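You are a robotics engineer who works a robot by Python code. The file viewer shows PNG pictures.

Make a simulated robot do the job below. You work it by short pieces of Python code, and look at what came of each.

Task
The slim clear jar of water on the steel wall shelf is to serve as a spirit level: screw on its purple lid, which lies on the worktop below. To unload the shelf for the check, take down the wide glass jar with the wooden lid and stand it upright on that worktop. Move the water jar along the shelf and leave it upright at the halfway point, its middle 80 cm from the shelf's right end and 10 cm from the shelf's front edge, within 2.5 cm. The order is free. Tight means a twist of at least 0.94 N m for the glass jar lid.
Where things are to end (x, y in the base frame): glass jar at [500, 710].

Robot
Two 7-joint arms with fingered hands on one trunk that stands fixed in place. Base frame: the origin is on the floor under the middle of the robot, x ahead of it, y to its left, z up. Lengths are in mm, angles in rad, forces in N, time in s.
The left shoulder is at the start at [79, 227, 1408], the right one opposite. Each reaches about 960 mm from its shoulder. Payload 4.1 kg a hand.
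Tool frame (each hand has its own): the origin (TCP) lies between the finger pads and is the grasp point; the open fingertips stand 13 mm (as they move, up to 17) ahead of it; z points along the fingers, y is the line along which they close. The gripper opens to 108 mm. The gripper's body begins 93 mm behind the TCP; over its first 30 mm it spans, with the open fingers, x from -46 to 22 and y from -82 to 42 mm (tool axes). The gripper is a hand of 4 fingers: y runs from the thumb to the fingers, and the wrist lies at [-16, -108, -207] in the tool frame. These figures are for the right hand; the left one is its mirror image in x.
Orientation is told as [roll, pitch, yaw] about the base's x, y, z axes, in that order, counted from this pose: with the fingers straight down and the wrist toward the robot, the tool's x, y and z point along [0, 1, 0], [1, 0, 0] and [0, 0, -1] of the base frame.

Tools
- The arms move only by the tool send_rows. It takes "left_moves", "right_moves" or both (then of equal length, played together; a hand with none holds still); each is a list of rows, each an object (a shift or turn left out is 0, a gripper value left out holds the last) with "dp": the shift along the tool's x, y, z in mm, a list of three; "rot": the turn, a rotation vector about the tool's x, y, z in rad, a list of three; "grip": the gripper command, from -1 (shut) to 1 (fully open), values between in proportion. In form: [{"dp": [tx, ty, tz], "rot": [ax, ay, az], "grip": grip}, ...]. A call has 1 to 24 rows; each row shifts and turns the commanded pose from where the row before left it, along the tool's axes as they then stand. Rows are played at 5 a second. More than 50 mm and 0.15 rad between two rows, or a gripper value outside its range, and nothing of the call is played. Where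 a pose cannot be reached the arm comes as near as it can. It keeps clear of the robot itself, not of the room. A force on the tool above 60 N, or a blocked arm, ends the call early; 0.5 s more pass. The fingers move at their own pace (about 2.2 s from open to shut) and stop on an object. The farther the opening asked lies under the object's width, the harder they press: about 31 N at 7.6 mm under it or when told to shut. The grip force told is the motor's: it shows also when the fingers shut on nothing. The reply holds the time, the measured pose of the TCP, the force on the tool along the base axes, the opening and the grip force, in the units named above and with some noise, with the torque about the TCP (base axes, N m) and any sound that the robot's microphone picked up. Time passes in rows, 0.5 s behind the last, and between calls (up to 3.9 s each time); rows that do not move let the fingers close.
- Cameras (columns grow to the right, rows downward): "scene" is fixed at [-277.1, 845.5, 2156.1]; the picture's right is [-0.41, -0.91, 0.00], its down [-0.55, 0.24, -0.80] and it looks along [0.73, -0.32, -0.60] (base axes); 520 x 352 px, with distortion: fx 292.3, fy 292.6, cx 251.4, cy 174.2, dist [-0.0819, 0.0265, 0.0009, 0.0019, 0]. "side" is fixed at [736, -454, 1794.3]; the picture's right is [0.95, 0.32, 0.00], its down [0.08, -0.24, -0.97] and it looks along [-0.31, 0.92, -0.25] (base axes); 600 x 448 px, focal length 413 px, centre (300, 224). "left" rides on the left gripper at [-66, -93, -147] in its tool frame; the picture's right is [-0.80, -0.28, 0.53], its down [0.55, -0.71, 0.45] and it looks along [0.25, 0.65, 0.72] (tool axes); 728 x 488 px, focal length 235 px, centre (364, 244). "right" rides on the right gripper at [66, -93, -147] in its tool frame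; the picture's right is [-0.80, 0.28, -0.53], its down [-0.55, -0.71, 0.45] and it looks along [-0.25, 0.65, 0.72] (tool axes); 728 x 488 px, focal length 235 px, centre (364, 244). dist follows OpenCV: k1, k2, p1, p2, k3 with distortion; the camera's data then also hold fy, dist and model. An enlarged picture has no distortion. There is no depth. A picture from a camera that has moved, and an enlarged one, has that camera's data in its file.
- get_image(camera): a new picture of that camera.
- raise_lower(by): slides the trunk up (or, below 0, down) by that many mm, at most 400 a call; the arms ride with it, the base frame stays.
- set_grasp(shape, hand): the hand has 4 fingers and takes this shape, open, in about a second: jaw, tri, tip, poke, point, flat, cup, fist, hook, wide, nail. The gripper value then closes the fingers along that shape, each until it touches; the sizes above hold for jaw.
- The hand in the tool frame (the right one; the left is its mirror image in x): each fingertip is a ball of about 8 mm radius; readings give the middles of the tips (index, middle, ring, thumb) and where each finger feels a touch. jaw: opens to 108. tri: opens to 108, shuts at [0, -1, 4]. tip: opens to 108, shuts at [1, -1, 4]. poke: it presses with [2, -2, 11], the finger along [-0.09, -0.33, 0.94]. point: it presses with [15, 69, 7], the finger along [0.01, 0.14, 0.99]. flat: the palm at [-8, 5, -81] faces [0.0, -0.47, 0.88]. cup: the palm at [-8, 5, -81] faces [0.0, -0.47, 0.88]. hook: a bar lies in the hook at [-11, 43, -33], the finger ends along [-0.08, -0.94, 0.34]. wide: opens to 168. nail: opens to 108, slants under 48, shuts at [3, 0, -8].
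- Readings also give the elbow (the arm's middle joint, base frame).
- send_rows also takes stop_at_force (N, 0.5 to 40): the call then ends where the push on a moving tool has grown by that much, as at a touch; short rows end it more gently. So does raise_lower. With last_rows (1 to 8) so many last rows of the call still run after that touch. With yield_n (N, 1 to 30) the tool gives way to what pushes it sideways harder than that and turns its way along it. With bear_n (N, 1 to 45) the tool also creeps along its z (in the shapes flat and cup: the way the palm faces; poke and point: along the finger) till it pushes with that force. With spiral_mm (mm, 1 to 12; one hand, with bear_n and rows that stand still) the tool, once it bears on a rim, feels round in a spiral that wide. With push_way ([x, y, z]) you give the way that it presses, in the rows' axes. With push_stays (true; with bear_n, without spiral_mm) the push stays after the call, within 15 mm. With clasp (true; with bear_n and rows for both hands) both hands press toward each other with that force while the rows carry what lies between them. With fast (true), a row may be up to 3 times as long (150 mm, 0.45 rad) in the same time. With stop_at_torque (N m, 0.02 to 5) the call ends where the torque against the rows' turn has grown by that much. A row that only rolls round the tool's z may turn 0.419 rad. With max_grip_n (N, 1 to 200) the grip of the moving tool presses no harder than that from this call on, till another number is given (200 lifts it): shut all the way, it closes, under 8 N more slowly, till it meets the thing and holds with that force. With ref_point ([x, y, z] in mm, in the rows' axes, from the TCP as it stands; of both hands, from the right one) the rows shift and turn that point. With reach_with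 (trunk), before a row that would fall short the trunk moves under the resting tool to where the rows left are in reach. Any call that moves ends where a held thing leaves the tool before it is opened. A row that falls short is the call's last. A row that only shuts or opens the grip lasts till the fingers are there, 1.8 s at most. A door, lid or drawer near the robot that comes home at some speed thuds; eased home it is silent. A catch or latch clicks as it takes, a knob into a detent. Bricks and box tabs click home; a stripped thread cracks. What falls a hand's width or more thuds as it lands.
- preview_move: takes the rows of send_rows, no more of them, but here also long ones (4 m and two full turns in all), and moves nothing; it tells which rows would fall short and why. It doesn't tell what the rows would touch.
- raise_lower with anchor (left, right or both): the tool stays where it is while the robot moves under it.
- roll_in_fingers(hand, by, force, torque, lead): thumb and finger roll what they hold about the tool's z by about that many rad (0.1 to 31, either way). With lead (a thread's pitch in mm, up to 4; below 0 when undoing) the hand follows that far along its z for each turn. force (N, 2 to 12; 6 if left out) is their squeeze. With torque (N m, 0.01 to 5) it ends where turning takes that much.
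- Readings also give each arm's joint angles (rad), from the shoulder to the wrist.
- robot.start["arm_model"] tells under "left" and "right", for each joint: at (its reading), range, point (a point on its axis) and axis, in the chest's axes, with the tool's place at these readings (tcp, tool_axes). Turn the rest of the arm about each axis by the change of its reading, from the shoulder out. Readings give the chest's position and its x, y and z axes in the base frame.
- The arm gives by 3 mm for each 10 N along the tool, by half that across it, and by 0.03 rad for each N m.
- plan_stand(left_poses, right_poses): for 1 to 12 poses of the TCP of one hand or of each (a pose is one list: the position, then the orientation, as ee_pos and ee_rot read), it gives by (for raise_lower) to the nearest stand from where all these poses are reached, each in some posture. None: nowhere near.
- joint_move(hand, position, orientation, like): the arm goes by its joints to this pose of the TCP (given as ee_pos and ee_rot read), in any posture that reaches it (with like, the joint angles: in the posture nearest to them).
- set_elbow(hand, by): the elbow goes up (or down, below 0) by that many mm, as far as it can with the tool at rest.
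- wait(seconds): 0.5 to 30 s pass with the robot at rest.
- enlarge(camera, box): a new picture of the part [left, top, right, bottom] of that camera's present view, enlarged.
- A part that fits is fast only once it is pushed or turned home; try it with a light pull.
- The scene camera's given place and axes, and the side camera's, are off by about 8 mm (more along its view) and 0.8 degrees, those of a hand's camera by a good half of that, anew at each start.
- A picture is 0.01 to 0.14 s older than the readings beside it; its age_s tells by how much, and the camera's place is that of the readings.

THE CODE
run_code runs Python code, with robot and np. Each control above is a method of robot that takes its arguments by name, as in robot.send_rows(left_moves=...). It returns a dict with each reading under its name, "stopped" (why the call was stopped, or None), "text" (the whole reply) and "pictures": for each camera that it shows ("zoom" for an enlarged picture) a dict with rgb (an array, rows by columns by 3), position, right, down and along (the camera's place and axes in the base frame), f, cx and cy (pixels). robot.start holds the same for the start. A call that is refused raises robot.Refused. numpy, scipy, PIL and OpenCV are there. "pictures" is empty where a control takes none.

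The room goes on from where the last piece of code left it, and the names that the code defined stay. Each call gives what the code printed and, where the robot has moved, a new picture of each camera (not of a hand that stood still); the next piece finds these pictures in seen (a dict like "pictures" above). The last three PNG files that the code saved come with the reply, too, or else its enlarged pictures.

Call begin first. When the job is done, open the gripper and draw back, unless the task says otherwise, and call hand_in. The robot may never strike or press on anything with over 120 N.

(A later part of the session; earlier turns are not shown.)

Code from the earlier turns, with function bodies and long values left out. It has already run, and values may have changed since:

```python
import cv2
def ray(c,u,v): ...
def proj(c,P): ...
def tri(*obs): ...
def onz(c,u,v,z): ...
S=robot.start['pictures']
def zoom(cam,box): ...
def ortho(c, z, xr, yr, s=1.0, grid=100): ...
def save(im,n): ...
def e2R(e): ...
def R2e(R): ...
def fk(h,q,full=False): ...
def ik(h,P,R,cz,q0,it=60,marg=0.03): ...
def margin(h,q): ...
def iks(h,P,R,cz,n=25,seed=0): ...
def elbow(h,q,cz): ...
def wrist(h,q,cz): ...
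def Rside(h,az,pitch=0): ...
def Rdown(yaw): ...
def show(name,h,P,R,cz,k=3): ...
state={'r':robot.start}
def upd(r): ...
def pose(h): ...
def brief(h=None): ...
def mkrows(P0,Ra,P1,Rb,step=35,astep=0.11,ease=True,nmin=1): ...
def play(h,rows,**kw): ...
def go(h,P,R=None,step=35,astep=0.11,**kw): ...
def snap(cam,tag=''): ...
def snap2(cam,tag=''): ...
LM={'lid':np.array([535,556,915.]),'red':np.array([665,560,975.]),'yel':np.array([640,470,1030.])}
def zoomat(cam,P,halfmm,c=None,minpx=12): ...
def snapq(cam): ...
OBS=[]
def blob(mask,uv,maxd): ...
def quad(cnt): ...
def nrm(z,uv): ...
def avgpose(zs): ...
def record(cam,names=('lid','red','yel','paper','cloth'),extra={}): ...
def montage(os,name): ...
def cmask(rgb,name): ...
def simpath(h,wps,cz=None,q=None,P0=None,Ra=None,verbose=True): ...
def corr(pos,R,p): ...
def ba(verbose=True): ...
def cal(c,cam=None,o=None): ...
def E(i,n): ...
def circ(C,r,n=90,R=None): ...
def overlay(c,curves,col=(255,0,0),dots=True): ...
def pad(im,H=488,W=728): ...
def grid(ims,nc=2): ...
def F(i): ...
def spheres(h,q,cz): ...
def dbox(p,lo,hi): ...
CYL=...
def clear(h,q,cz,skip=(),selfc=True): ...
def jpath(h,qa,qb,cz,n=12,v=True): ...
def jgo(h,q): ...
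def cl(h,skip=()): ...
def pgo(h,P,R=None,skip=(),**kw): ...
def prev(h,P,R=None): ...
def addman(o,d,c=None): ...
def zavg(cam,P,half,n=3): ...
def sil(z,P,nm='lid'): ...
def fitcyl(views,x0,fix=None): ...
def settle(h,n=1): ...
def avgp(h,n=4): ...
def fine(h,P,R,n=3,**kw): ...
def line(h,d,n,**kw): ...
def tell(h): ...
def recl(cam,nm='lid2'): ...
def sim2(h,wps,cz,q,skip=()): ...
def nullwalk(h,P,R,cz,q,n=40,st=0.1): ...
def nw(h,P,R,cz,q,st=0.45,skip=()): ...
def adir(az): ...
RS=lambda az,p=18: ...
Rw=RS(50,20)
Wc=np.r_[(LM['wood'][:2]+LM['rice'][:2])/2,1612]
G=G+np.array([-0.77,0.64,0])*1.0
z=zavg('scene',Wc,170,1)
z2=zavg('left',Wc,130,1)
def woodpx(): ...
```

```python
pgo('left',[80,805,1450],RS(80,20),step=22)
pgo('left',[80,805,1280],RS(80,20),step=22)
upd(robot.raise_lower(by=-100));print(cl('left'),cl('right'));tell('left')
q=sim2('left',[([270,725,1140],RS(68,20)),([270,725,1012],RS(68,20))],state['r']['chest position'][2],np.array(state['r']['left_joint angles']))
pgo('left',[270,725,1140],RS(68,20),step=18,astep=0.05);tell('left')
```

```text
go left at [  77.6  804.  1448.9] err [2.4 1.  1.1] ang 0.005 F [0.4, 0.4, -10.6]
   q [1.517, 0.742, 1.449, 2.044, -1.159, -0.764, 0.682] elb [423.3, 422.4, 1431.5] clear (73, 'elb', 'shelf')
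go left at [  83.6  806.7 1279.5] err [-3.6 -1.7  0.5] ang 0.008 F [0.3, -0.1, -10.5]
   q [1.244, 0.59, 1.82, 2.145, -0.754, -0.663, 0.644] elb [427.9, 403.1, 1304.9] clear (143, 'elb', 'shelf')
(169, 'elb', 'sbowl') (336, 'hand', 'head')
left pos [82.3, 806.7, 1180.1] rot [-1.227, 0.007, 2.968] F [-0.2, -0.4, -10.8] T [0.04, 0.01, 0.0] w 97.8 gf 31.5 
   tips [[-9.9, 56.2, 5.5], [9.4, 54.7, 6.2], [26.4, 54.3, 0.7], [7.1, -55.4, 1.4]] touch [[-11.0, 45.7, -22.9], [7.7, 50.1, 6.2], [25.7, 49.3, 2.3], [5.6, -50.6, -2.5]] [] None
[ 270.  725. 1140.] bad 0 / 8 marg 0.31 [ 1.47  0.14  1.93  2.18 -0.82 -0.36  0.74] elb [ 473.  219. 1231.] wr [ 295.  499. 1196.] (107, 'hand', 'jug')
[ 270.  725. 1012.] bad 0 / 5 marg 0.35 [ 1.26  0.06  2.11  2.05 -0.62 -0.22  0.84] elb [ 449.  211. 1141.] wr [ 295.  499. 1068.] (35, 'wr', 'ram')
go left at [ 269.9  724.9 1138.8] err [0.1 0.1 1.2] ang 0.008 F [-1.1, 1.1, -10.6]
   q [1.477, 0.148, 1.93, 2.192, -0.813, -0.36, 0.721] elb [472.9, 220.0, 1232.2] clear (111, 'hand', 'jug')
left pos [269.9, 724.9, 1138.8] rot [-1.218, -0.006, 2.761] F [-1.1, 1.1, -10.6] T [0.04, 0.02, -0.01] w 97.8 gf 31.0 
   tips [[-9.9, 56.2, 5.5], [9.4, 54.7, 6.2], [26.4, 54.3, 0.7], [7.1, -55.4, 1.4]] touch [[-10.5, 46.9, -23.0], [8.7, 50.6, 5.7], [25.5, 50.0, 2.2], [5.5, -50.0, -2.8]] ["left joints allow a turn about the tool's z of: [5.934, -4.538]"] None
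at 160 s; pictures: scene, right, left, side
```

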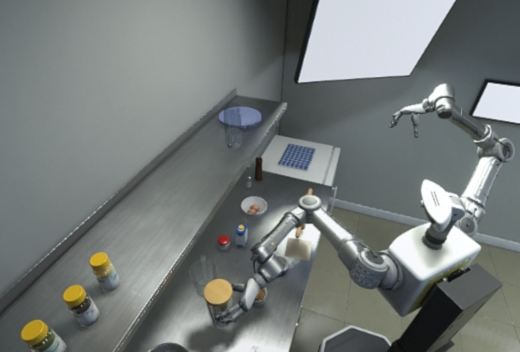

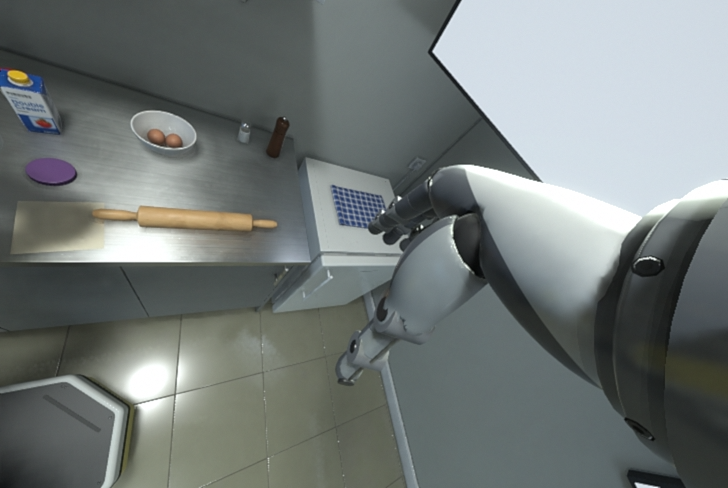

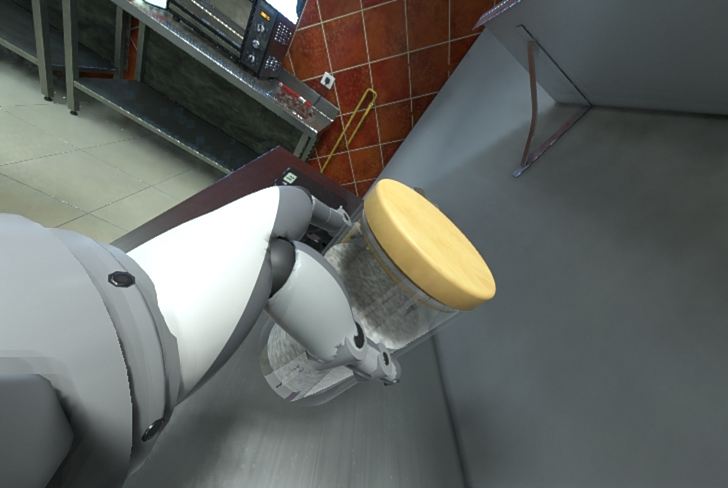

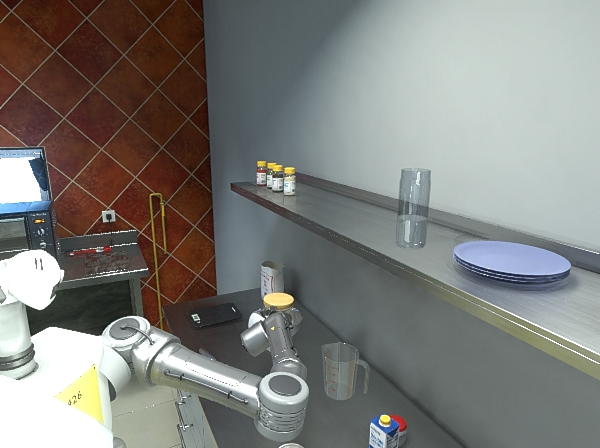

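```python
pgo('left',[270,725,1032],RS(68,20),step=14)
r=line('left',[0,0,-26],20,stop_at_force=8);tell('left')
print(avgp('left',2)[2:4])
z=zavg('scene',[270,725,1000],200,1);z2=zavg('side',[270,725,1000],200,1);save(grid([z['rgb'],z2['rgb']]),'a.png')
```

```text
go left at [ 271.3  725.5 1031.5] err [-1.3 -0.5  0.5] ang 0.010 F [-0.4, 0.3, -11.3]
   q [1.295, 0.068, 2.072, 2.096, -0.621, -0.272, 0.798] elb [453.7, 212.0, 1152.0] clear (58, 'hand', 'whisk')
STOPPED stopped in row 18 (left hand): the force on the tool changed by as much as was asked; the commanded pose now lies on the row's line, as far along as the tool got
left pos [271.2, 724.3, 1015.0] rot [-1.224, 0.01, 2.753] F [-1.1, 1.5, -6.3] T [0.04, -0.07, -0.01] w 97.8 gf 31.1 
   tips [[-9.9, 56.2, 5.5], [8.0, 54.5, 5.6], [26.4, 54.3, 0.7], [7.1, -55.4, 1.4]] touch [[-11.1, 46.1, -23.0], [8.1, 49.6, 6.1], [26.4, 49.0, 2.0], [5.6, -49.8, -3.3]] ["left joints allow a turn about the tool's z of: [0.873, -5.061]"] stopped in row 18 (left hand): the force on the tool changed by as much as was asked; the commanded pose now lies on the row's line, as far along as the tool got
(array([-0.5 , -0.55, -6.65]), array([-0.02, -0.18, -0.01]))
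at 167 s; pictures: scene, left, side, a.png
```

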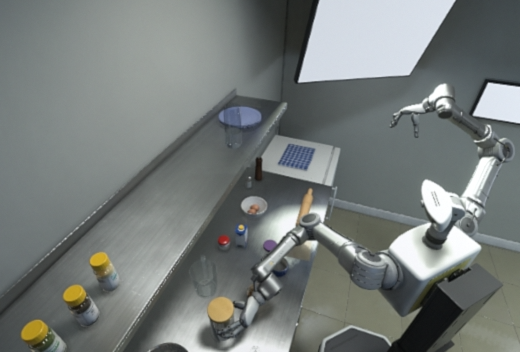

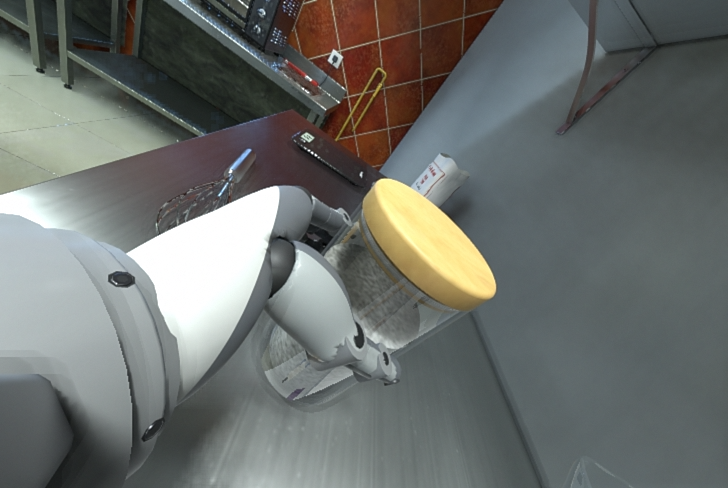

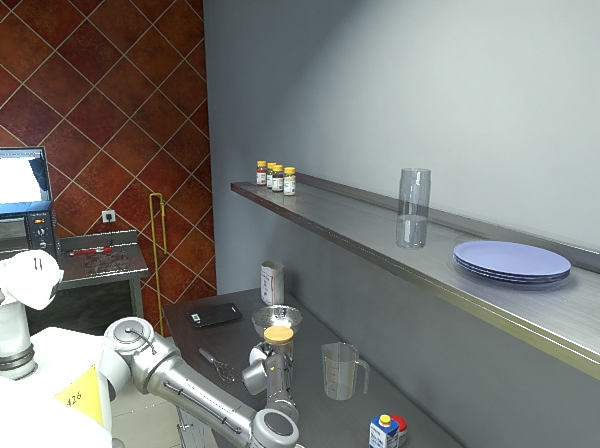

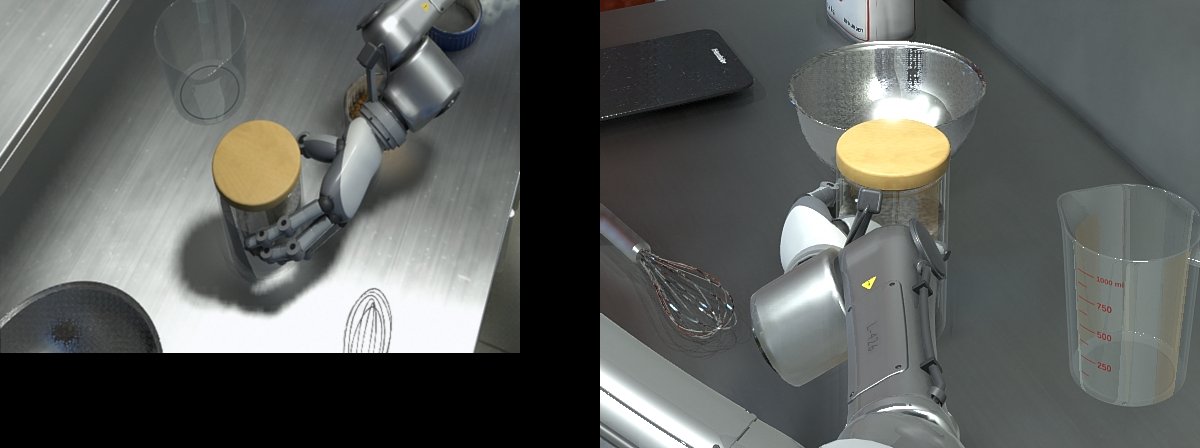

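```python
for i in range(4):
    line('left',[0,0,-0.7],1);Fm,Tm=avgp('left',1)[2:4];print(Fm,Tm,pose('left')[0])
    if Fm[2]>-1.5: break
for g in (0.16,0.22,0.3,0.5,0.85):
    upd(robot.send_rows(left_moves=[{'grip':g},{}]));r=state['r'];print(g,r['left_gripper_width'],r['left_grip_force'],r['left_wrist_force'],r.get('left_touch'))
```

```text
[ 0.  -1.  -5.7] [-0.06 -0.22 -0.03] [ 271.3  724.5 1015. ]
[-1.  -0.1 -3.6] [ 0.   -0.26 -0.01] [ 271.1  724.1 1014.8]
[-1.   1.7  0.7] [ 0.01 -0.32  0.  ] [ 271.   723.6 1013.5]
0.16 97.0 0.1 [-1.8, -0.7, -4.6] [[-11.5, 45.6, -23.2], [8.2, 48.8, 5.7], [26.3, 48.4, 0.5], [5.4, -50.0, -4.5]]
0.22 101.0 0.0 [-1.6, -0.2, -2.5] [[-11.1, 43.7, -21.7], None, None, [5.5, -51.7, -3.2]]
0.3 104.1 0.0 [-0.8, 0.4, 1.9] [[-11.5, 49.1, -22.7], [9.1, 52.5, 6.1], None, [6.8, -46.7, -1.5]]
0.5 125.4 0.1 [0.0, -0.4, 0.0] None
0.85 155.6 0.1 [0.8, -0.1, -0.1] None
at 180 s; pictures: scene, left, side
```

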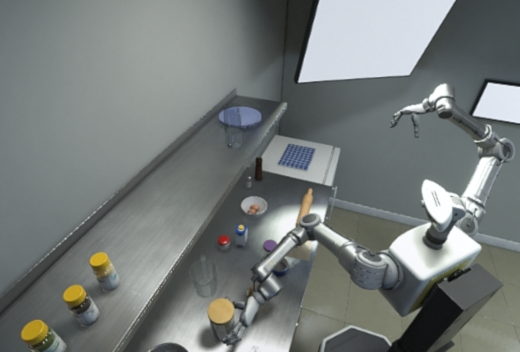

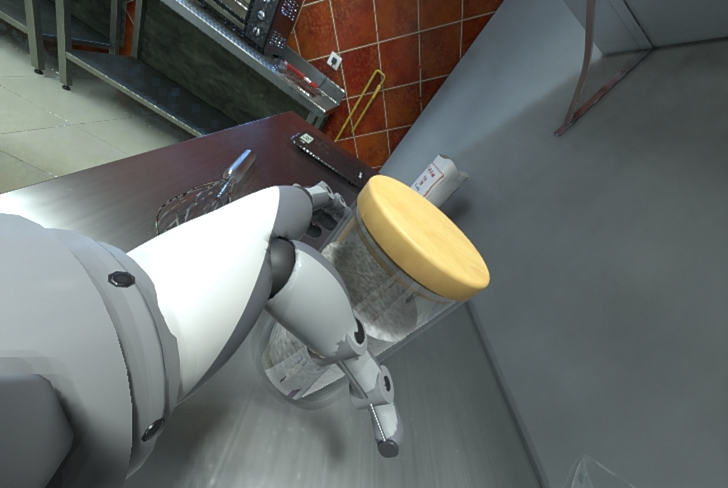

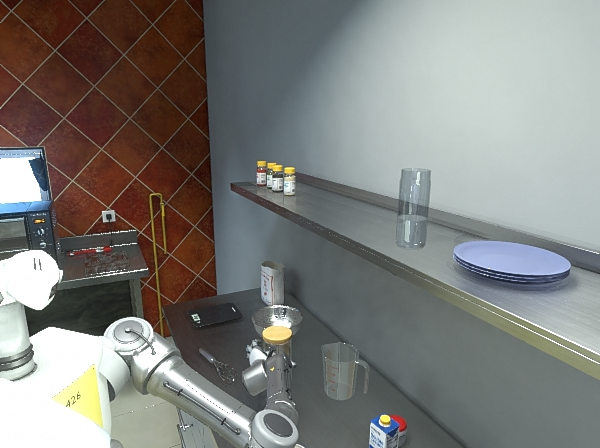

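```python
pgo('left',[263,706,1030],RS(68,20),step=10)
pgo('left',[255,715,1200],RS(68,20),step=20);tell('left')
CYL['wide']=([269,720],51,910,1092)
Jw=np.array([590,345,1010.])
for cz in (1265,1330):
  for az in (0,20):
    print('cz',cz,'az',az);L=nw('left',Jw,RS(az,20),cz,[0.2,0.2,0.1,2.1,-0.8,-1.4,2.3],st=0.5)
for cz in (1200,1265,1330):
    out=[]
    for yaw in range(-40,141,15):
        s=[ik('right',[590,345,1092],Rdown(yaw),cz,sd) for sd in ([1.9,0.8,-1.5,1.1,1.5,-1.2,0.8],[1.66,0,-1.51,1.29,1.06,-0.94,1.07],[1.9,0.3,-1.5,1.1,1.5,-1.2,-0.5])]
        s=[q for q,ok in s if ok];out.append((yaw,round(max(margin('right',q) for q in s),2) if s else None))
    print(cz,out)
```

```text
go left at [ 263.3  707.9 1028.2] err [-0.3 -1.9  1.8] ang 0.004 F [-0.4, -0.8, -0.2]
   q [1.295, 0.03, 2.087, 2.135, -0.602, -0.269, 0.801] elb [450.4, 195.6, 1149.1] clear (48, 'hand', 'whisk')
go left at [ 256.6  715.3 1198.6] err [-1.6 -0.3  1.4] ang 0.004 F [0.4, -0.7, 0.0]
   q [1.553, 0.178, 1.815, 2.258, -0.906, -0.45, 0.668] elb [474.3, 221.3, 1272.3] clear (159, 'hand', 'jug')
left pos [256.6, 715.3, 1198.6] rot [-1.219, 0.001, 2.761] F [0.4, -0.7, 0.0] T [0.03, -0.01, -0.03] w 155.4 gf 0.0 
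   tips [[-9.0, 84.7, -13.4], [9.2, 84.8, -13.5], [27.2, 85.7, -16.2], [10.6, -85.4, -13.8]] touch None ["left joints allow a turn about the tool's z of: [5.411, -1.396]"] None
cz 1265 az 0
     [ 0.17  0.67 -0.65  2.12 -0.65 -1.62  2.73] [162. 459. 964.] 0.27 (-27, 'elb', 'top')
     [ 0.07  0.41 -0.42  2.1  -0.77 -1.43  2.48] [130. 379. 912.] 0.42 (-26, 'elb', 'top')
     [ 0.02  0.12 -0.22  2.08 -0.86 -1.21  2.23] [112. 278. 886.] 0.43 (30, 'hand', 'sbowl')
     [ 0.03 -0.18 -0.01  2.07 -0.91 -0.99  1.98] [114. 172. 890.] 0.23 (-25, 'elb', 'body')
cz 1265 az 20
     [ 0.3   0.47 -0.65  1.95 -0.79 -1.94  2.74] [216. 389. 941.] 0.07 (-49, 'elb', 'top')
     [ 0.21  0.24 -0.43  1.91 -1.   -1.71  2.55] [183. 314. 905.] 0.29 (-17, 'elb', 'top')
     [ 0.15 -0.02 -0.21  1.89 -1.18 -1.45  2.4 ] [160. 223. 892.] 0.38 (18, 'elb', 'body')
     [ 0.14 -0.29  0.02  1.88 -1.34 -1.16  2.29] [151. 128. 906.] 0.11 (-44, 'elb', 'body')
cz 1330 az 0
     [ 0.1   0.63 -0.67  1.97 -0.74 -1.49  2.85] [ 136.  447. 1014.] 0.15 (23, 'elb', 'top')
     [-0.01  0.38 -0.43  1.95 -0.87 -1.28  2.62] [ 99. 368. 970.] 0.38 (23, 'elb', 'top')
     [-0.06  0.09 -0.21  1.93 -0.96 -1.05  2.4 ] [ 80. 270. 948.] 0.50 (30, 'hand', 'sbowl')
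     [-0.06 -0.19  0.01  1.93 -1.01 -0.81  2.16] [ 84. 168. 954.] 0.21 (-26, 'elb', 'body')
cz 1330 az 20
     [ 0.22  0.44 -0.67  1.81 -0.83 -1.82  2.87] [186. 379. 991.] 0.13 (2, 'elb', 'top')
     [ 0.13  0.21 -0.43  1.78 -1.04 -1.59  2.7 ] [151. 305. 960.] 0.30 (25, 'elb', 'top')
     [ 0.07 -0.04 -0.19  1.76 -1.23 -1.33  2.57] [130. 216. 952.] 0.36 (11, 'elb', 'body')
     [ 0.06 -0.3   0.06  1.75 -1.41 -1.05  2.49] [126. 127. 967.] 0.10 (-47, 'elb', 'body')
1200 [(-40, None), (-25, None), (-10, np.float64(0.18)), (5, np.float64(0.29)), (20, np.float64(0.37)), (35, np.float64(0.43)), (50, np.float64(0.46)), (65, np.float64(0.46)), (80, np.float64(0.43)), (95, np.float64(0.35)), (110, None), (125, None), (140, None)]
1265 [(-40, None), (-25, None), (-10, np.float64(0.15)), (5, np.float64(0.25)), (20, np.float64(0.34)), (35, np.float64(0.39)), (50, np.float64(0.43)), (65, np.float64(0.44)), (80, np.float64(0.41)), (95, np.float64(0.33)), (110, None), (125, None), (140, None)]
1330 [(-40, None), (-25, None), (-10, np.float64(0.09)), (5, np.float64(0.2)), (20, np.float64(0.29)), (35, np.float64(0.35)), (50, np.float64(0.39)), (65, np.float64(0.4)), (80, np.float64(0.37)), (95, np.float64(0.29)), (110, None), (125, None), (140, None)]
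at 184 s; pictures: scene, left, side
```

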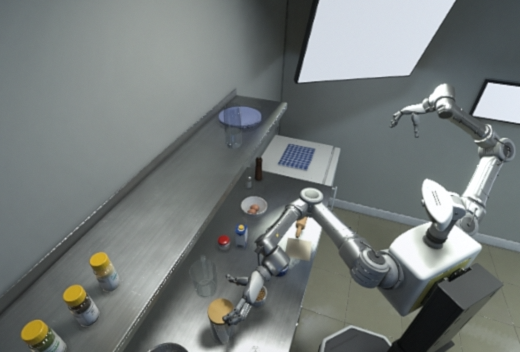

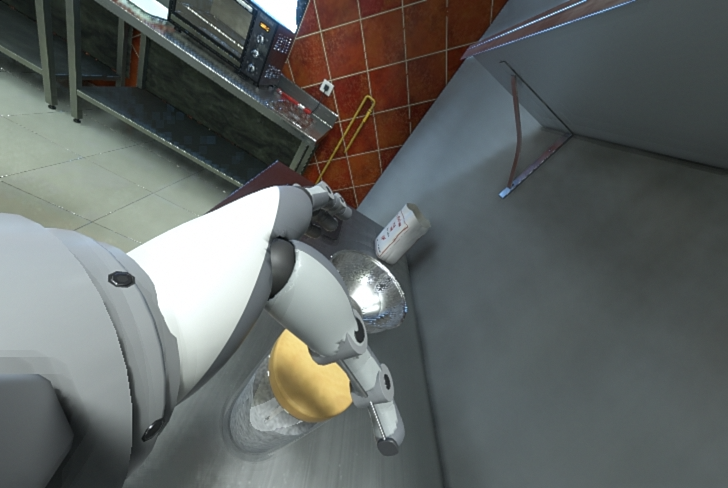

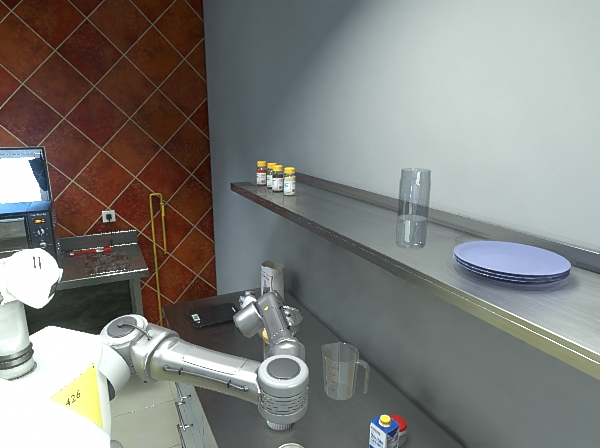

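```python
print('plates',tri((cal(S['side'],'side'),512,256),(cal(S['left'],'left'),396,153),(cal(S['right'],'right'),234,89),(cal(S['scene'],'scene'),240,116)))
Jw=np.array([640,280,1010.]);Gw=np.array([692,491,1609.])
for cz in (1330,1400):
    print('cz',cz);L=nw('left',Gw,RS(20,15),cz,[1.12,0.24,0.33,1.67,-0.94,-1.35,1.83],st=0.5,skip=('water',))
    for q in (L[0],L[1]):
        print('  route');sim2('left',[([620,330,1635],RS(12,15)),([690,215,1600],RS(0,15)),([690,215,1400],RS(0,15)),([660,260,1150],RS(0,15)),(Jw,RS(0,15))],cz,q,skip=('water',))
    out=[]
    for yaw in range(-40,141,10):
        s=[ik('right',[640,280,1092],Rdown(yaw),cz,sd) for sd in ([1.9,0.8,-1.5,1.1,1.5,-1.2,0.8],[1.66,0,-1.51,1.29,1.06,-0.94,1.07])]
        s=[q for q,ok in s if ok]
        if s: out.append((yaw,round(float(max(margin('right',q) for q in s)),2)))
    print(cz,out)
```

```text
plates (array([ 880.021,  385.539, 1541.014]), [5.8, 6.9, 7.4, 0.6])
cz 1330
     [ 1.31  0.74 -0.17  1.54 -0.38 -1.91  1.98] [ 438.  402. 1337.] 0.10 (58, 'hand', 'shelf')
     [ 1.34  0.53  0.08  1.49 -0.65 -1.77  1.77] [ 462.  337. 1322.] 0.23 (58, 'hand', 'shelf')
     [ 1.41  0.33  0.34  1.45 -0.91 -1.59  1.6 ] [ 475.  264. 1324.] 0.41 (58, 'hand', 'shelf')
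     [ 1.52  0.15  0.63  1.43 -1.15 -1.38  1.48] [ 475.  193. 1346.] 0.55 (58, 'hand', 'shelf')
     [ 1.67  0.    0.93  1.43 -1.37 -1.15  1.4 ] [ 463.  132. 1383.] 0.41 (58, 'hand', 'shelf')
     [ 1.86 -0.09  1.26  1.43 -1.59 -0.92  1.38] [ 441.   87. 1431.] 0.32 (58, 'hand', 'shelf')
     [ 2.04 -0.12  1.58  1.44 -1.83 -0.71  1.42] [ 413.   59. 1482.] 0.28 (58, 'hand', 'shelf')
     [ 2.21 -0.11  1.86  1.46 -2.1  -0.52  1.54] [ 386.   48. 1528.] 0.29 (58, 'hand', 'shelf')
     [ 2.33 -0.07  2.09  1.5  -2.42 -0.37  1.74] [ 363.   47. 1564.] 0.33 (58, 'hand', 'shelf')
     [ 2.42 -0.04  2.25  1.56 -2.77 -0.27  2.01] [ 345.   51. 1589.] 0.09 (58, 'hand', 'shelf')
  route
[ 620.  330. 1635.] bad 0 / 7 marg 0.03 [ 1.49  0.23  0.08  1.71 -0.9  -1.98  1.52] elb [ 477.  212. 1343.] wr [ 443.  182. 1673.] (61, 'hand', 'shelf')
[ 690.  215. 1600.] bad 0 / 5 marg 0.04 [ 1.45  0.05  0.02  1.62 -0.82 -1.87  1.68] elb [ 466.  149. 1308.] wr [ 486.  107. 1638.] (80, 'hand', 'shelf')
[ 690.  215. 1400.] bad 0 / 8 marg 0.14 [ 0.94 -0.05 -0.13  1.89 -0.92 -1.72  1.83] elb [ 397.  161. 1122.] wr [ 486.  107. 1438.] (44, 'hand', 'shelf')
[ 660.  260. 1150.] bad 0 / 10 marg 0.32 [ 0.29 -0.   -0.27  1.93 -0.99 -1.31  2.24] elb [212. 222. 972.] wr [ 456.  152. 1188.] (40, 'elb', 'body')
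[ 640.  280. 1010.] bad 0 / 5 marg 0.38 [ 0.07  0.06 -0.31  1.74 -1.13 -1.08  2.62] elb [129. 253. 951.] wr [ 436.  172. 1048.] (32, 'elb', 'body')
  route
[ 620.  330. 1635.] bad 0 / 7 marg 0.03 [ 1.49  0.23  0.08  1.71 -0.9  -1.98  1.52] elb [ 477.  212. 1343.] wr [ 443.  182. 1673.] (61, 'hand', 'shelf')
[ 690.  215. 1600.] bad 0 / 5 marg 0.04 [ 1.45  0.05  0.02  1.62 -0.82 -1.87  1.68] elb [ 466.  149. 1308.] wr [ 486.  107. 1638.] (80, 'hand', 'shelf')
[ 690.  215. 1400.] bad 0 / 8 marg 0.14 [ 0.94 -0.05 -0.13  1.89 -0.92 -1.72  1.83] elb [ 397.  161. 1122.] wr [ 486.  107. 1438.] (44, 'hand', 'shelf')
[ 660.  260. 1150.] bad 0 / 10 marg 0.32 [ 0.29 -0.   -0.27  1.93 -0.99 -1.31  2.24] elb [212. 222. 972.] wr [ 456.  152. 1188.] (40, 'elb', 'body')
[ 640.  280. 1010.] bad 0 / 5 marg 0.38 [ 0.07  0.06 -0.31  1.74 -1.13 -1.08  2.62] elb [129. 253. 951.] wr [ 436.  172. 1048.] (32, 'elb', 'body')
1330 [(-30, 0.12), (-20, 0.21), (-10, 0.29), (0, 0.35), (10, 0.4), (20, 0.45), (30, 0.49), (40, 0.52), (50, 0.53), (60, 0.54), (70, 0.53), (80, 0.5), (90, 0.45), (100, 0.36)]
cz 1400
     [ 1.14  0.7  -0.14  1.67 -0.42 -1.9   2.02] [ 426.  410. 1344.] 0.10 (58, 'hand', 'shelf')
     [ 1.17  0.48  0.1   1.62 -0.68 -1.76  1.8 ] [ 451.  339. 1325.] 0.25 (58, 'hand', 'shelf')
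     [ 1.25  0.27  0.35  1.59 -0.92 -1.57  1.62] [ 465.  260. 1327.] 0.44 (58, 'hand', 'shelf')
     [ 1.37  0.07  0.63  1.57 -1.13 -1.34  1.48] [ 468.  183. 1352.] 0.47 (58, 'hand', 'shelf')
     [ 1.54 -0.08  0.93  1.57 -1.32 -1.1   1.39] [ 459.  118. 1395.] 0.32 (58, 'hand', 'shelf')
     [ 1.74 -0.17  1.26  1.57 -1.5  -0.87  1.34] [ 441.   71. 1449.] 0.23 (58, 'hand', 'shelf')
     [ 1.95 -0.2   1.59  1.57 -1.7  -0.64  1.35] [ 418.   43. 1508.] 0.20 (58, 'hand', 'shelf')
     [ 2.13 -0.18  1.89  1.58 -1.94 -0.43  1.45] [ 394.   32. 1561.] 0.22 (58, 'hand', 'shelf')
     [ 2.26 -0.14  2.11  1.61 -2.24 -0.27  1.64] [ 375.   33. 1600.] 0.26 (58, 'hand', 'shelf')
     [ 2.33 -0.11  2.25  1.66 -2.58 -0.16  1.93] [ 362.   35. 1622.] 0.28 (58, 'hand', 'shelf')
  route
[ 620.  330. 1635.] bad 0 / 7 marg 0.03 [ 1.31  0.2   0.04  1.86 -0.92 -1.98  1.55] elb [ 469.  219. 1343.] wr [ 443.  182. 1673.] (61, 'hand', 'shelf')
[ 690.  215. 1600.] bad 0 / 5 marg 0.05 [ 1.27  0.03 -0.04  1.75 -0.84 -1.86  1.72] elb [ 454.  158. 1310.] wr [ 486.  107. 1638.] (80, 'hand', 'shelf')
[ 690.  215. 1400.] bad 0 / 8 marg 0.17 [ 0.76 -0.05 -0.21  1.91 -0.93 -1.64  1.95] elb [ 356.  177. 1139.] wr [ 486.  107. 1438.] (44, 'hand', 'shelf')
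[ 660.  260. 1150.] bad 0 / 10 marg 0.36 [ 0.2   0.05 -0.33  1.82 -1.04 -1.23  2.45] elb [ 178.  244. 1031.] wr [ 456.  152. 1188.] (41, 'elb', 'body')
[ 640.  280. 1010.] bad 0 / 5 marg 0.13 [ 0.05  0.12 -0.36  1.55 -1.21 -1.04  2.88] elb [ 121.  273. 1021.] wr [ 436.  172. 1048.] (42, 'elb', 'body')
  route
[ 620.  330. 1635.] bad 0 / 7 marg 0.03 [ 1.31  0.2   0.04  1.86 -0.92 -1.98  1.55] elb [ 469.  219. 1343.] wr [ 443.  182. 1673.] (61, 'hand', 'shelf')
[ 690.  215. 1600.] bad 0 / 5 marg 0.05 [ 1.27  0.03 -0.04  1.75 -0.84 -1.86  1.72] elb [ 454.  158. 1310.] wr [ 486.  107. 1638.] (80, 'hand', 'shelf')
[ 690.  215. 1400.] bad 0 / 8 marg 0.17 [ 0.76 -0.05 -0.21  1.91 -0.93 -1.64  1.95] elb [ 356.  177. 1139.] wr [ 486.  107. 1438.] (44, 'hand', 'shelf')
[ 660.  260. 1150.] bad 0 / 10 marg 0.36 [ 0.2   0.05 -0.33  1.82 -1.04 -1.23  2.45] elb [ 178.  244. 1031.] wr [ 456.  152. 1188.] (41, 'elb', 'body')
[ 640.  280. 1010.] bad 0 / 5 marg 0.13 [ 0.05  0.12 -0.36  1.55 -1.21 -1.04  2.88] elb [ 121.  273. 1021.] wr [ 436.  172. 1048.] (43, 'elb', 'body')
1400 [(-20, 0.14), (-10, 0.22), (0, 0.29), (10, 0.34), (20, 0.39), (30, 0.43), (40, 0.46), (50, 0.47), (60, 0.48), (70, 0.47), (80, 0.44), (90, 0.38), (100, 0.27)]
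at 184 s; pictures: none, as the robot has not moved
```

```python
CYL['plates']=([880,385],112,1510,1545)
upd(robot.set_grasp(shape='jaw',hand='left'))
q=np.array(state['r']['left_joint angles']);cz=state['r']['chest position'][2]
sim2('left',[([80,805,1250],RS(80,20)),([80,805,1450],RS(80,15)),([80,805,1660],RS(80,15)),([300,620,1680],RS(50,15)),([480,460,1680],RS(30,15)),([570,447,1625],RS(20,15))],cz,q)
pgo('left',[80,805,1250],RS(80,20),step=30)
pgo('left',[80,805,1450],RS(80,15))
pgo('left',[80,805,1660],RS(80,15))
```

```text
[  80.  805. 1250.] bad 0 / 8 marg 0.25 [ 1.4   0.67  1.69  2.13 -0.89 -0.66  0.57] elb [ 433.  412. 1280.] wr [ 152.  589. 1306.] (86, 'hand', 'wide')
[  80.  805. 1450.] bad 0 / 8 marg 0.40 [ 1.73  0.76  1.31  1.93 -1.32 -0.67  0.75] elb [ 417.  402. 1410.] wr [ 151.  585. 1488.] (73, 'hand', 'shelf')
[  80.  805. 1660.] bad 0 / 8 marg 0.63 [ 1.99  0.9   0.93  1.43 -1.77 -0.89  1.14] elb [ 359.  414. 1504.] wr [ 151.  585. 1698.] (71, 'hand', 'shelf')
[ 300.  620. 1680.] bad 0 / 11 marg 0.73 [ 2.06  0.33  0.89  1.67 -1.72 -1.14  0.92] elb [ 418.  205. 1501.] wr [ 252.  394. 1718.] (127, 'elb', 'shelf')
[ 480.  460. 1680.] bad 0 / 9 marg 0.39 [ 2.02 -0.01  0.89  1.6  -1.69 -1.31  1.13] elb [ 417.   87. 1444.] wr [ 357.  264. 1718.] (149, 'hand', 'shelf')
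[ 570.  447. 1625.] bad 0 / 4 marg 0.31 [ 1.93 -0.09  0.97  1.62 -1.52 -1.24  1.13] elb [ 427.   73. 1400.] wr [ 415.  276. 1663.] (75, 'hand', 'shelf')
go left at [  78.8  805.6 1252.8] err [ 1.2 -0.6 -2.8] ang 0.003 F [-0.5, -0.7, -0.5]
   q [1.419, 0.684, 1.686, 2.129, -0.881, -0.672, 0.55] elb [429.4, 413.5, 1284.2] clear (152, 'elb', 'shelf')
go left at [  80.2  804.9 1446.3] err [-0.2  0.1  3.7] ang 0.004 F [0.8, -0.7, -0.3]
   q [1.754, 0.761, 1.311, 1.929, -1.323, -0.654, 0.735] elb [413.6, 401.1, 1413.7] clear (76, 'hand', 'shelf')
go left at [  81.   803.6 1662.9] err [-1.   1.4 -2.9] ang 0.006 F [0.6, -0.2, -0.1]
   q [2.007, 0.899, 0.922, 1.428, -1.777, -0.888, 1.134] elb [354.3, 408.5, 1508.0] clear (123, 'elb', 'shelf')
at 191 s; pictures: scene, left, side
```

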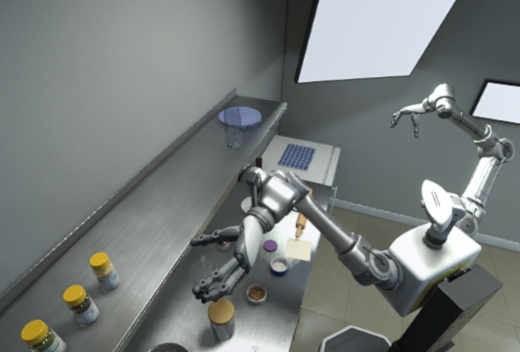

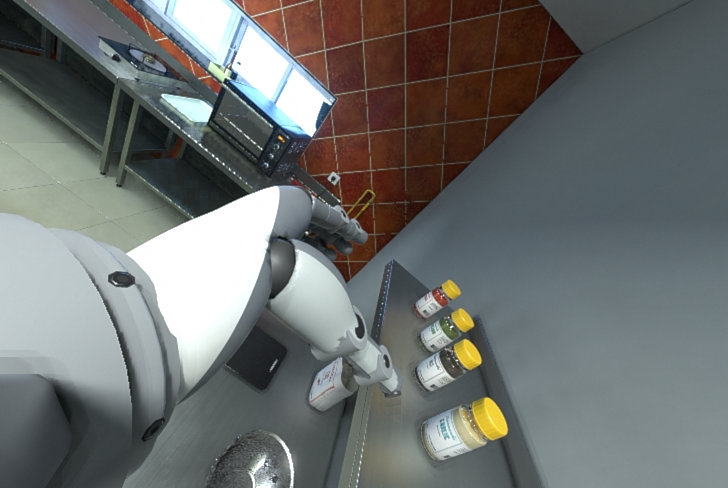

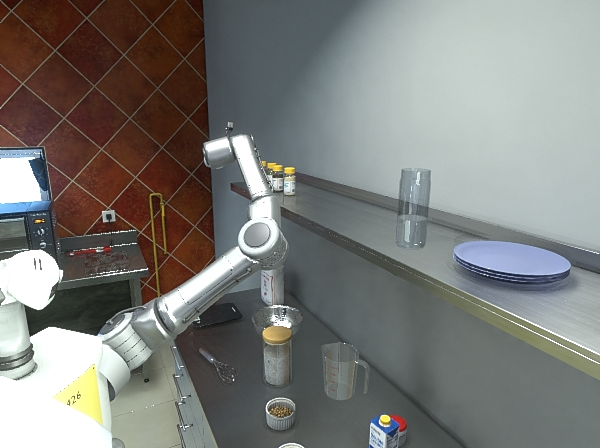

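```python
oL=record('left',names=(),extra={'lc':([-140,1190,1510],90)});oS=record('side',names=(),extra={'lc':([-140,1190,1510],90)})
save(grid([oL['ex']['lc']['rgb'],oS['ex']['lc']['rgb']]),'a.png')
upd(robot.set_grasp(shape='tri',hand='right'))
q=np.array(state['r']['right_joint angles']);cz=state['r']['chest position'][2]
sim2('right',[([580,0,1250],Rdown(35)),([590,260,1130],Rdown(45)),([589,348,1030],Rdown(45)),([589,348,925],Rdown(45))],cz,q)
pgo('right',[580,0,1250],Rdown(35));o1=recl('right')
pgo('right',[590,260,1130],Rdown(45));o2=recl('right')
montage([o1,o2],'m.png')
```

```text
obs 21 left []
obs 22 side []
[ 580.    0. 1250.] bad 0 / 15 marg 0.35 [ 1.88  0.96 -1.41  2.12  1.42 -1.07  1.08] elb [ 396. -403. 1454.] wr [ 501.  -75. 1457.] (257, 'hand', 'pin')
[ 590.  260. 1130.] bad 0 / 11 marg 0.42 [ 1.82  0.28 -1.51  1.59  1.22 -0.95  1.11] elb [ 462. -164. 1375.] wr [ 525.  172. 1337.] (135, 'hand', 'carton')
[ 589.  348. 1030.] bad 0 / 5 marg 0.37 [ 1.73 -0.03 -1.59  1.24  1.14 -0.86  1.1 ] elb [ 440.  -67. 1301.] wr [ 524.  260. 1237.] (19, 'hand', 'carton')
[589. 348. 925.] bad 0 / 4 marg 0.27 [ 1.57 -0.13 -1.71  1.11  1.01 -0.75  1.14] elb [ 429.  -54. 1230.] wr [ 524.  260. 1132.] (-5, 'hand', 'top')
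go right at [ 580.3   -3.3 1250.2] err [-0.3  3.3 -0.2] ang 0.003 F [1.4, 0.6, 0.2]
   q [1.871, 0.977, -1.396, 2.133, 1.417, -1.082, 1.082] elb [392.9, -406.6, 1453.4] clear (261, 'hand', 'pin2')
obs 23 right ['yel', 'p0', 'p1', 'p2', 'p3']
go right at [ 590.5  262.1 1130.6] err [-0.5 -2.1 -0.6] ang 0.004 F [-0.3, -0.1, -0.5]
   q [1.822, 0.284, -1.496, 1.613, 1.206, -0.965, 1.119] elb [459.5, -167.2, 1379.8] clear (140, 'hand', 'carton')
obs 24 right ['yel', 'p0', 'p1', 'p2', 'p3']
at 199 s; pictures: scene, right, side, a.png, m.png
```

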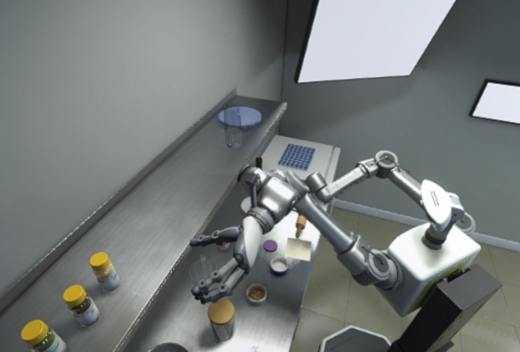

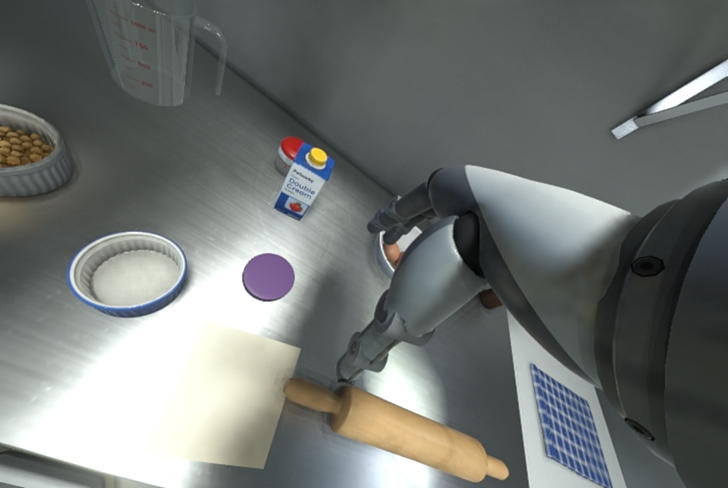

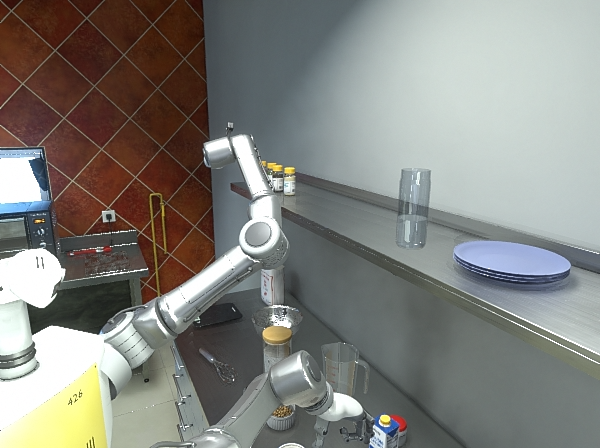

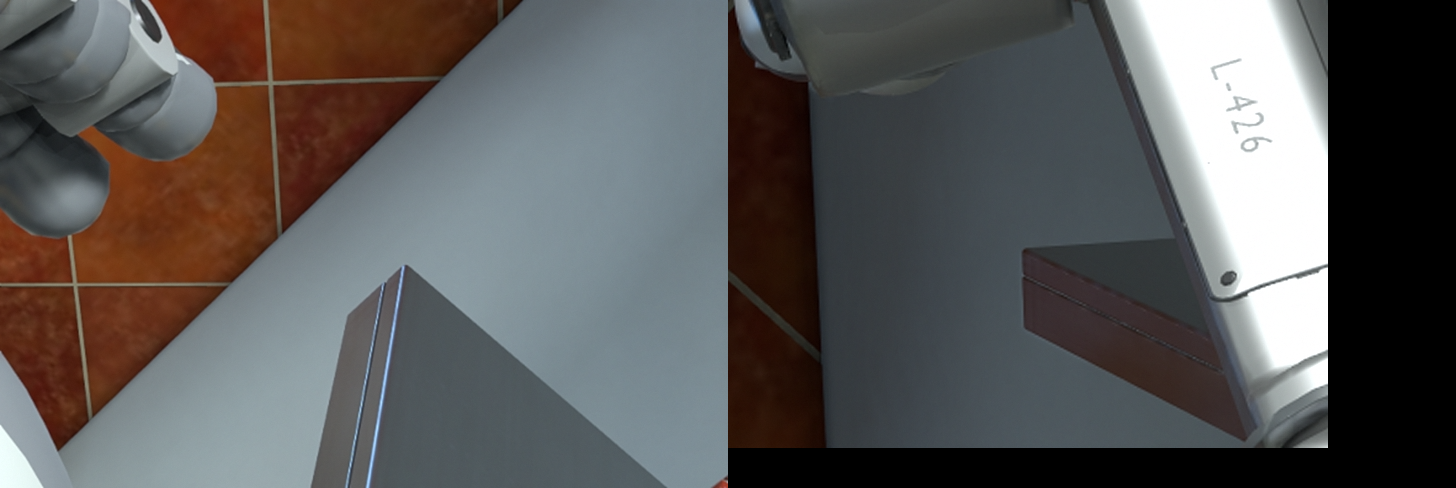

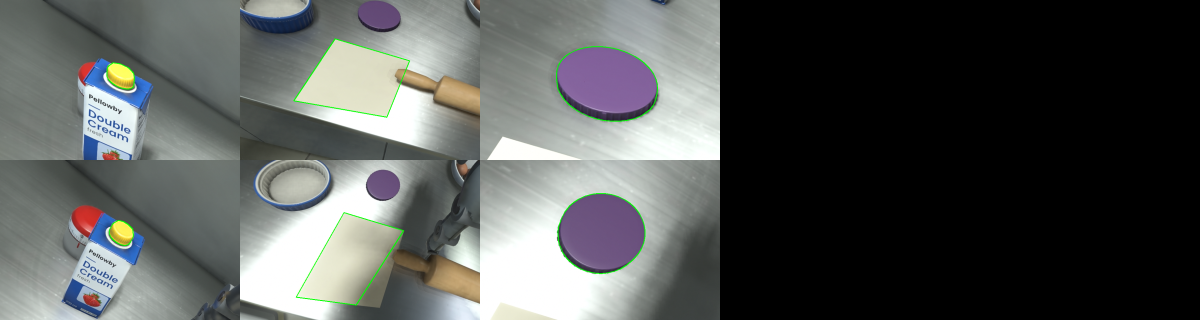

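```python
for k in ('p0','p1','p2'): OBS[24]['pts'].pop(k)
addman(OBS[24],{'p0':(300.5,348),'p1':(263.5,469)})
addman(OBS[21],{'lcorner':(406,265)},OBS[21]['ex']['lc']);addman(OBS[22],{'lcorner':(295,249)},OBS[22]['ex']['lc']);LM['lcorner']=np.array([-140,1190,1510.])
pgo('right',[590,346,1020],Rdown(25),step=25);o1=recl('right');montage([o1],'m.png')
ba()
```

```text
go right at [ 589.6  345.6 1020.6] err [ 0.4  0.4 -0.6] ang 0.008 F [0.3, 0.5, -0.2]
   q [1.737, -0.082, -1.602, 1.243, 1.042, -1.063, 1.484] elb [433.0, -51.3, 1296.9] clear (42, 'hand', 'carton')
obs 25 right ['yel']
left [-2.9 -5.1 -4.8  3.8 -8.6  3.4] sd [0.6 0.8 1.2 1.2 0.9 1.3]
right [-1.1  7.   0.4  0.2  0.2  3.3] sd [1.  1.  1.2 1.5 1.1 1.3]
side [ 2.  -2.7  0.5  3.8  3.7 -6.1] sd [3.1 3.4 2.  2.5 2.1 1.5]
scene [ 1.8  7.6  7.1 -7.3  1.9 -4.4] sd [3.1 2.  2.5 1.5 2.  2.3]
cloth [1347.9 -284.5  854. ] [4.3 2.8 4.1]
corner [ 992.7   69.4 1507.9] [2.1 1.3 1.7]
lcorner [-146.8 1209.1 1506.4] [4.2 8.2 3.4]
lid [538.9 563.1 917.6] [0.6 0.8 1.5]
lid2 [587.7 344.2 916.9] [0.8 0.9 2.1]
mouth [ 692.3  491.  1685.7] [1.2 1.2 1.4]
p0 [607.2 229.5 910.5] [0.7 0.8 1.6]
p1 [529.5 126.4 911.8] [0.7 0.8 1.7]
p2 [426.8 203.7 912. ] [0.7 0.7 1.7]
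p3 [504.1 306.5 910.7] [0.6 0.7 1.6]
red [686.  568.6 961.9] [1.7 1.1 3.3]
rice [ 407.   853.5 1620.2] [0.7 1.3 1.3]
wat [ 692.8  491.5 1578.5] [1.1 1.2 1.5]
wood [ 407.3  854.3 1681.2] [0.8 1.4 1.3]
yel [ 664.7  477.8 1040.3] [0.6 0.8 1.4]
rms 0.5102370824840942 []
nuis [0.233 0.288 0.163 0.416 0.524 0.393]
at 201 s; pictures: scene, right, side, m.png
```

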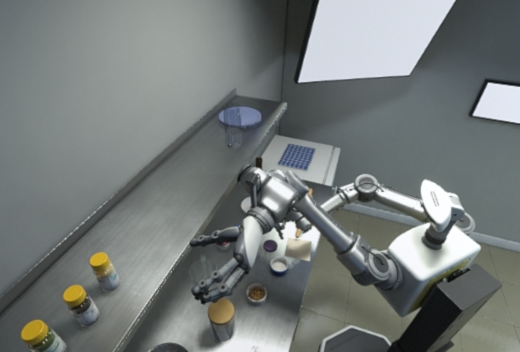

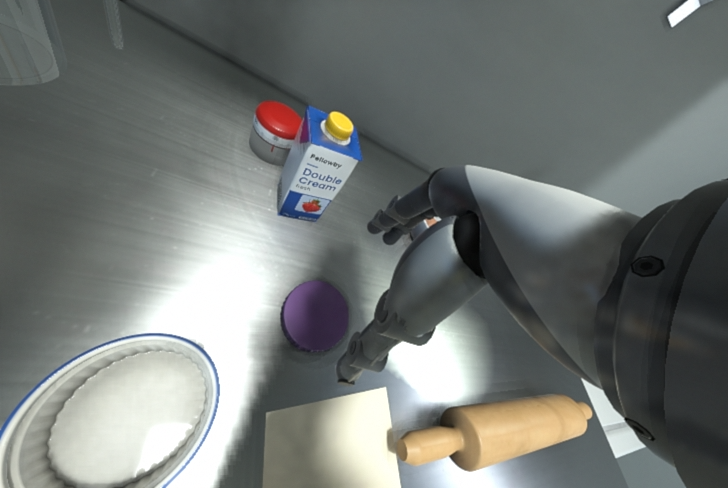

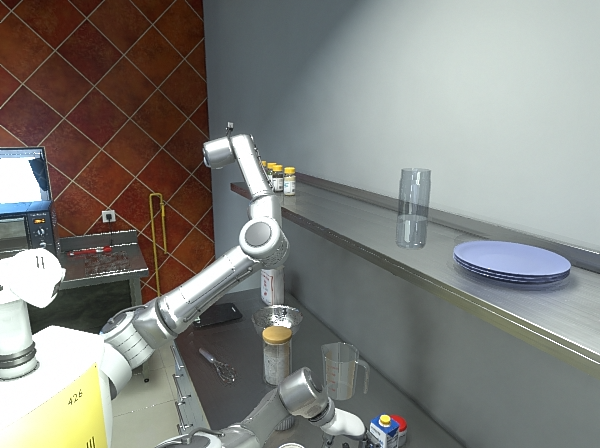

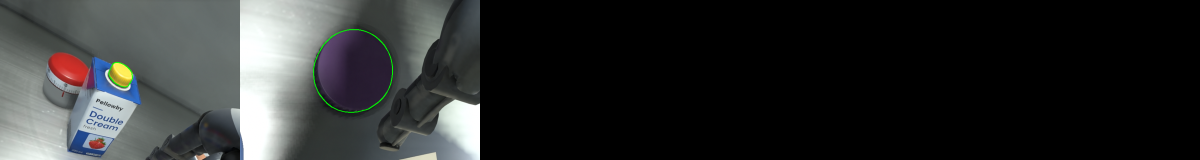

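```python
u=np.array([-1,1])/2**.5;nS=np.array([1,1])/2**.5;cor=LM['corner'][:2].copy();dS=cor@nS;ZS=1508.5
upd(robot.send_rows(right_moves=[{'grip':0.8},{}]))
L2=LM['lid2'].copy();Rr=Rdown(25)
T=L2+Rr[:,0]*2.5
pgo('right',[T[0],T[1],960],Rr,step=15)
fine('right',[T[0],T[1],945],Rr)
z=zavg('right',L2,60,3);h=sil(z,L2)
# leave out the part of the outline hidden by the thumb: use the robust fit
x,e=fitcyl([(z,h)],[*L2,36.5,15],fix={2:918,4:15});print(x,e)
P,R,*_=avgp('right');print('in tool',R.T@(x[:3]-P))
cur=[circ(x[:3]+[0,0,x[4]/2],x[3]),circ(x[:3]-[0,0,x[4]/2],x[3])]
save(overlay(z,cur),'a.png');tell('right')
```

```text
go right at [587.1 345.7 958. ] err [-0.5  0.7  2. ] ang 0.007 F [0.2, -0.3, -0.7]
   q [1.662, -0.145, -1.686, 1.171, 0.983, -1.011, 1.513] elb [423.2, -36.5, 1259.3] clear (34, 'hand', 'top')
fine right [585.8 346.3 945.6] err [ 0.8  0.1 -0.6] rot err [ 0.001  0.    -0.002] F [ 0.   0.2 -0.2] T [0.03 0.01 0.01]
[587.939 346.393 918.     35.674  15.   ] 1.8999818169657519
in tool [-0.795  1.977 27.501]
right pos [585.8, 346.3, 945.5] rot [-0.001, 0.0, 0.438] F [-0.1, 0.0, 0.1] T [-0.04, -0.02, -0.01] w 96.6 gf 0.0 
   tips [[8.9, 55.4, 3.8], [-8.9, 57.0, 4.8], [-27.3, -7.6, -60.1], [-7.4, -55.9, 3.3]] touch None [] None
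at 210 s; pictures: scene, right, side, a.png
```

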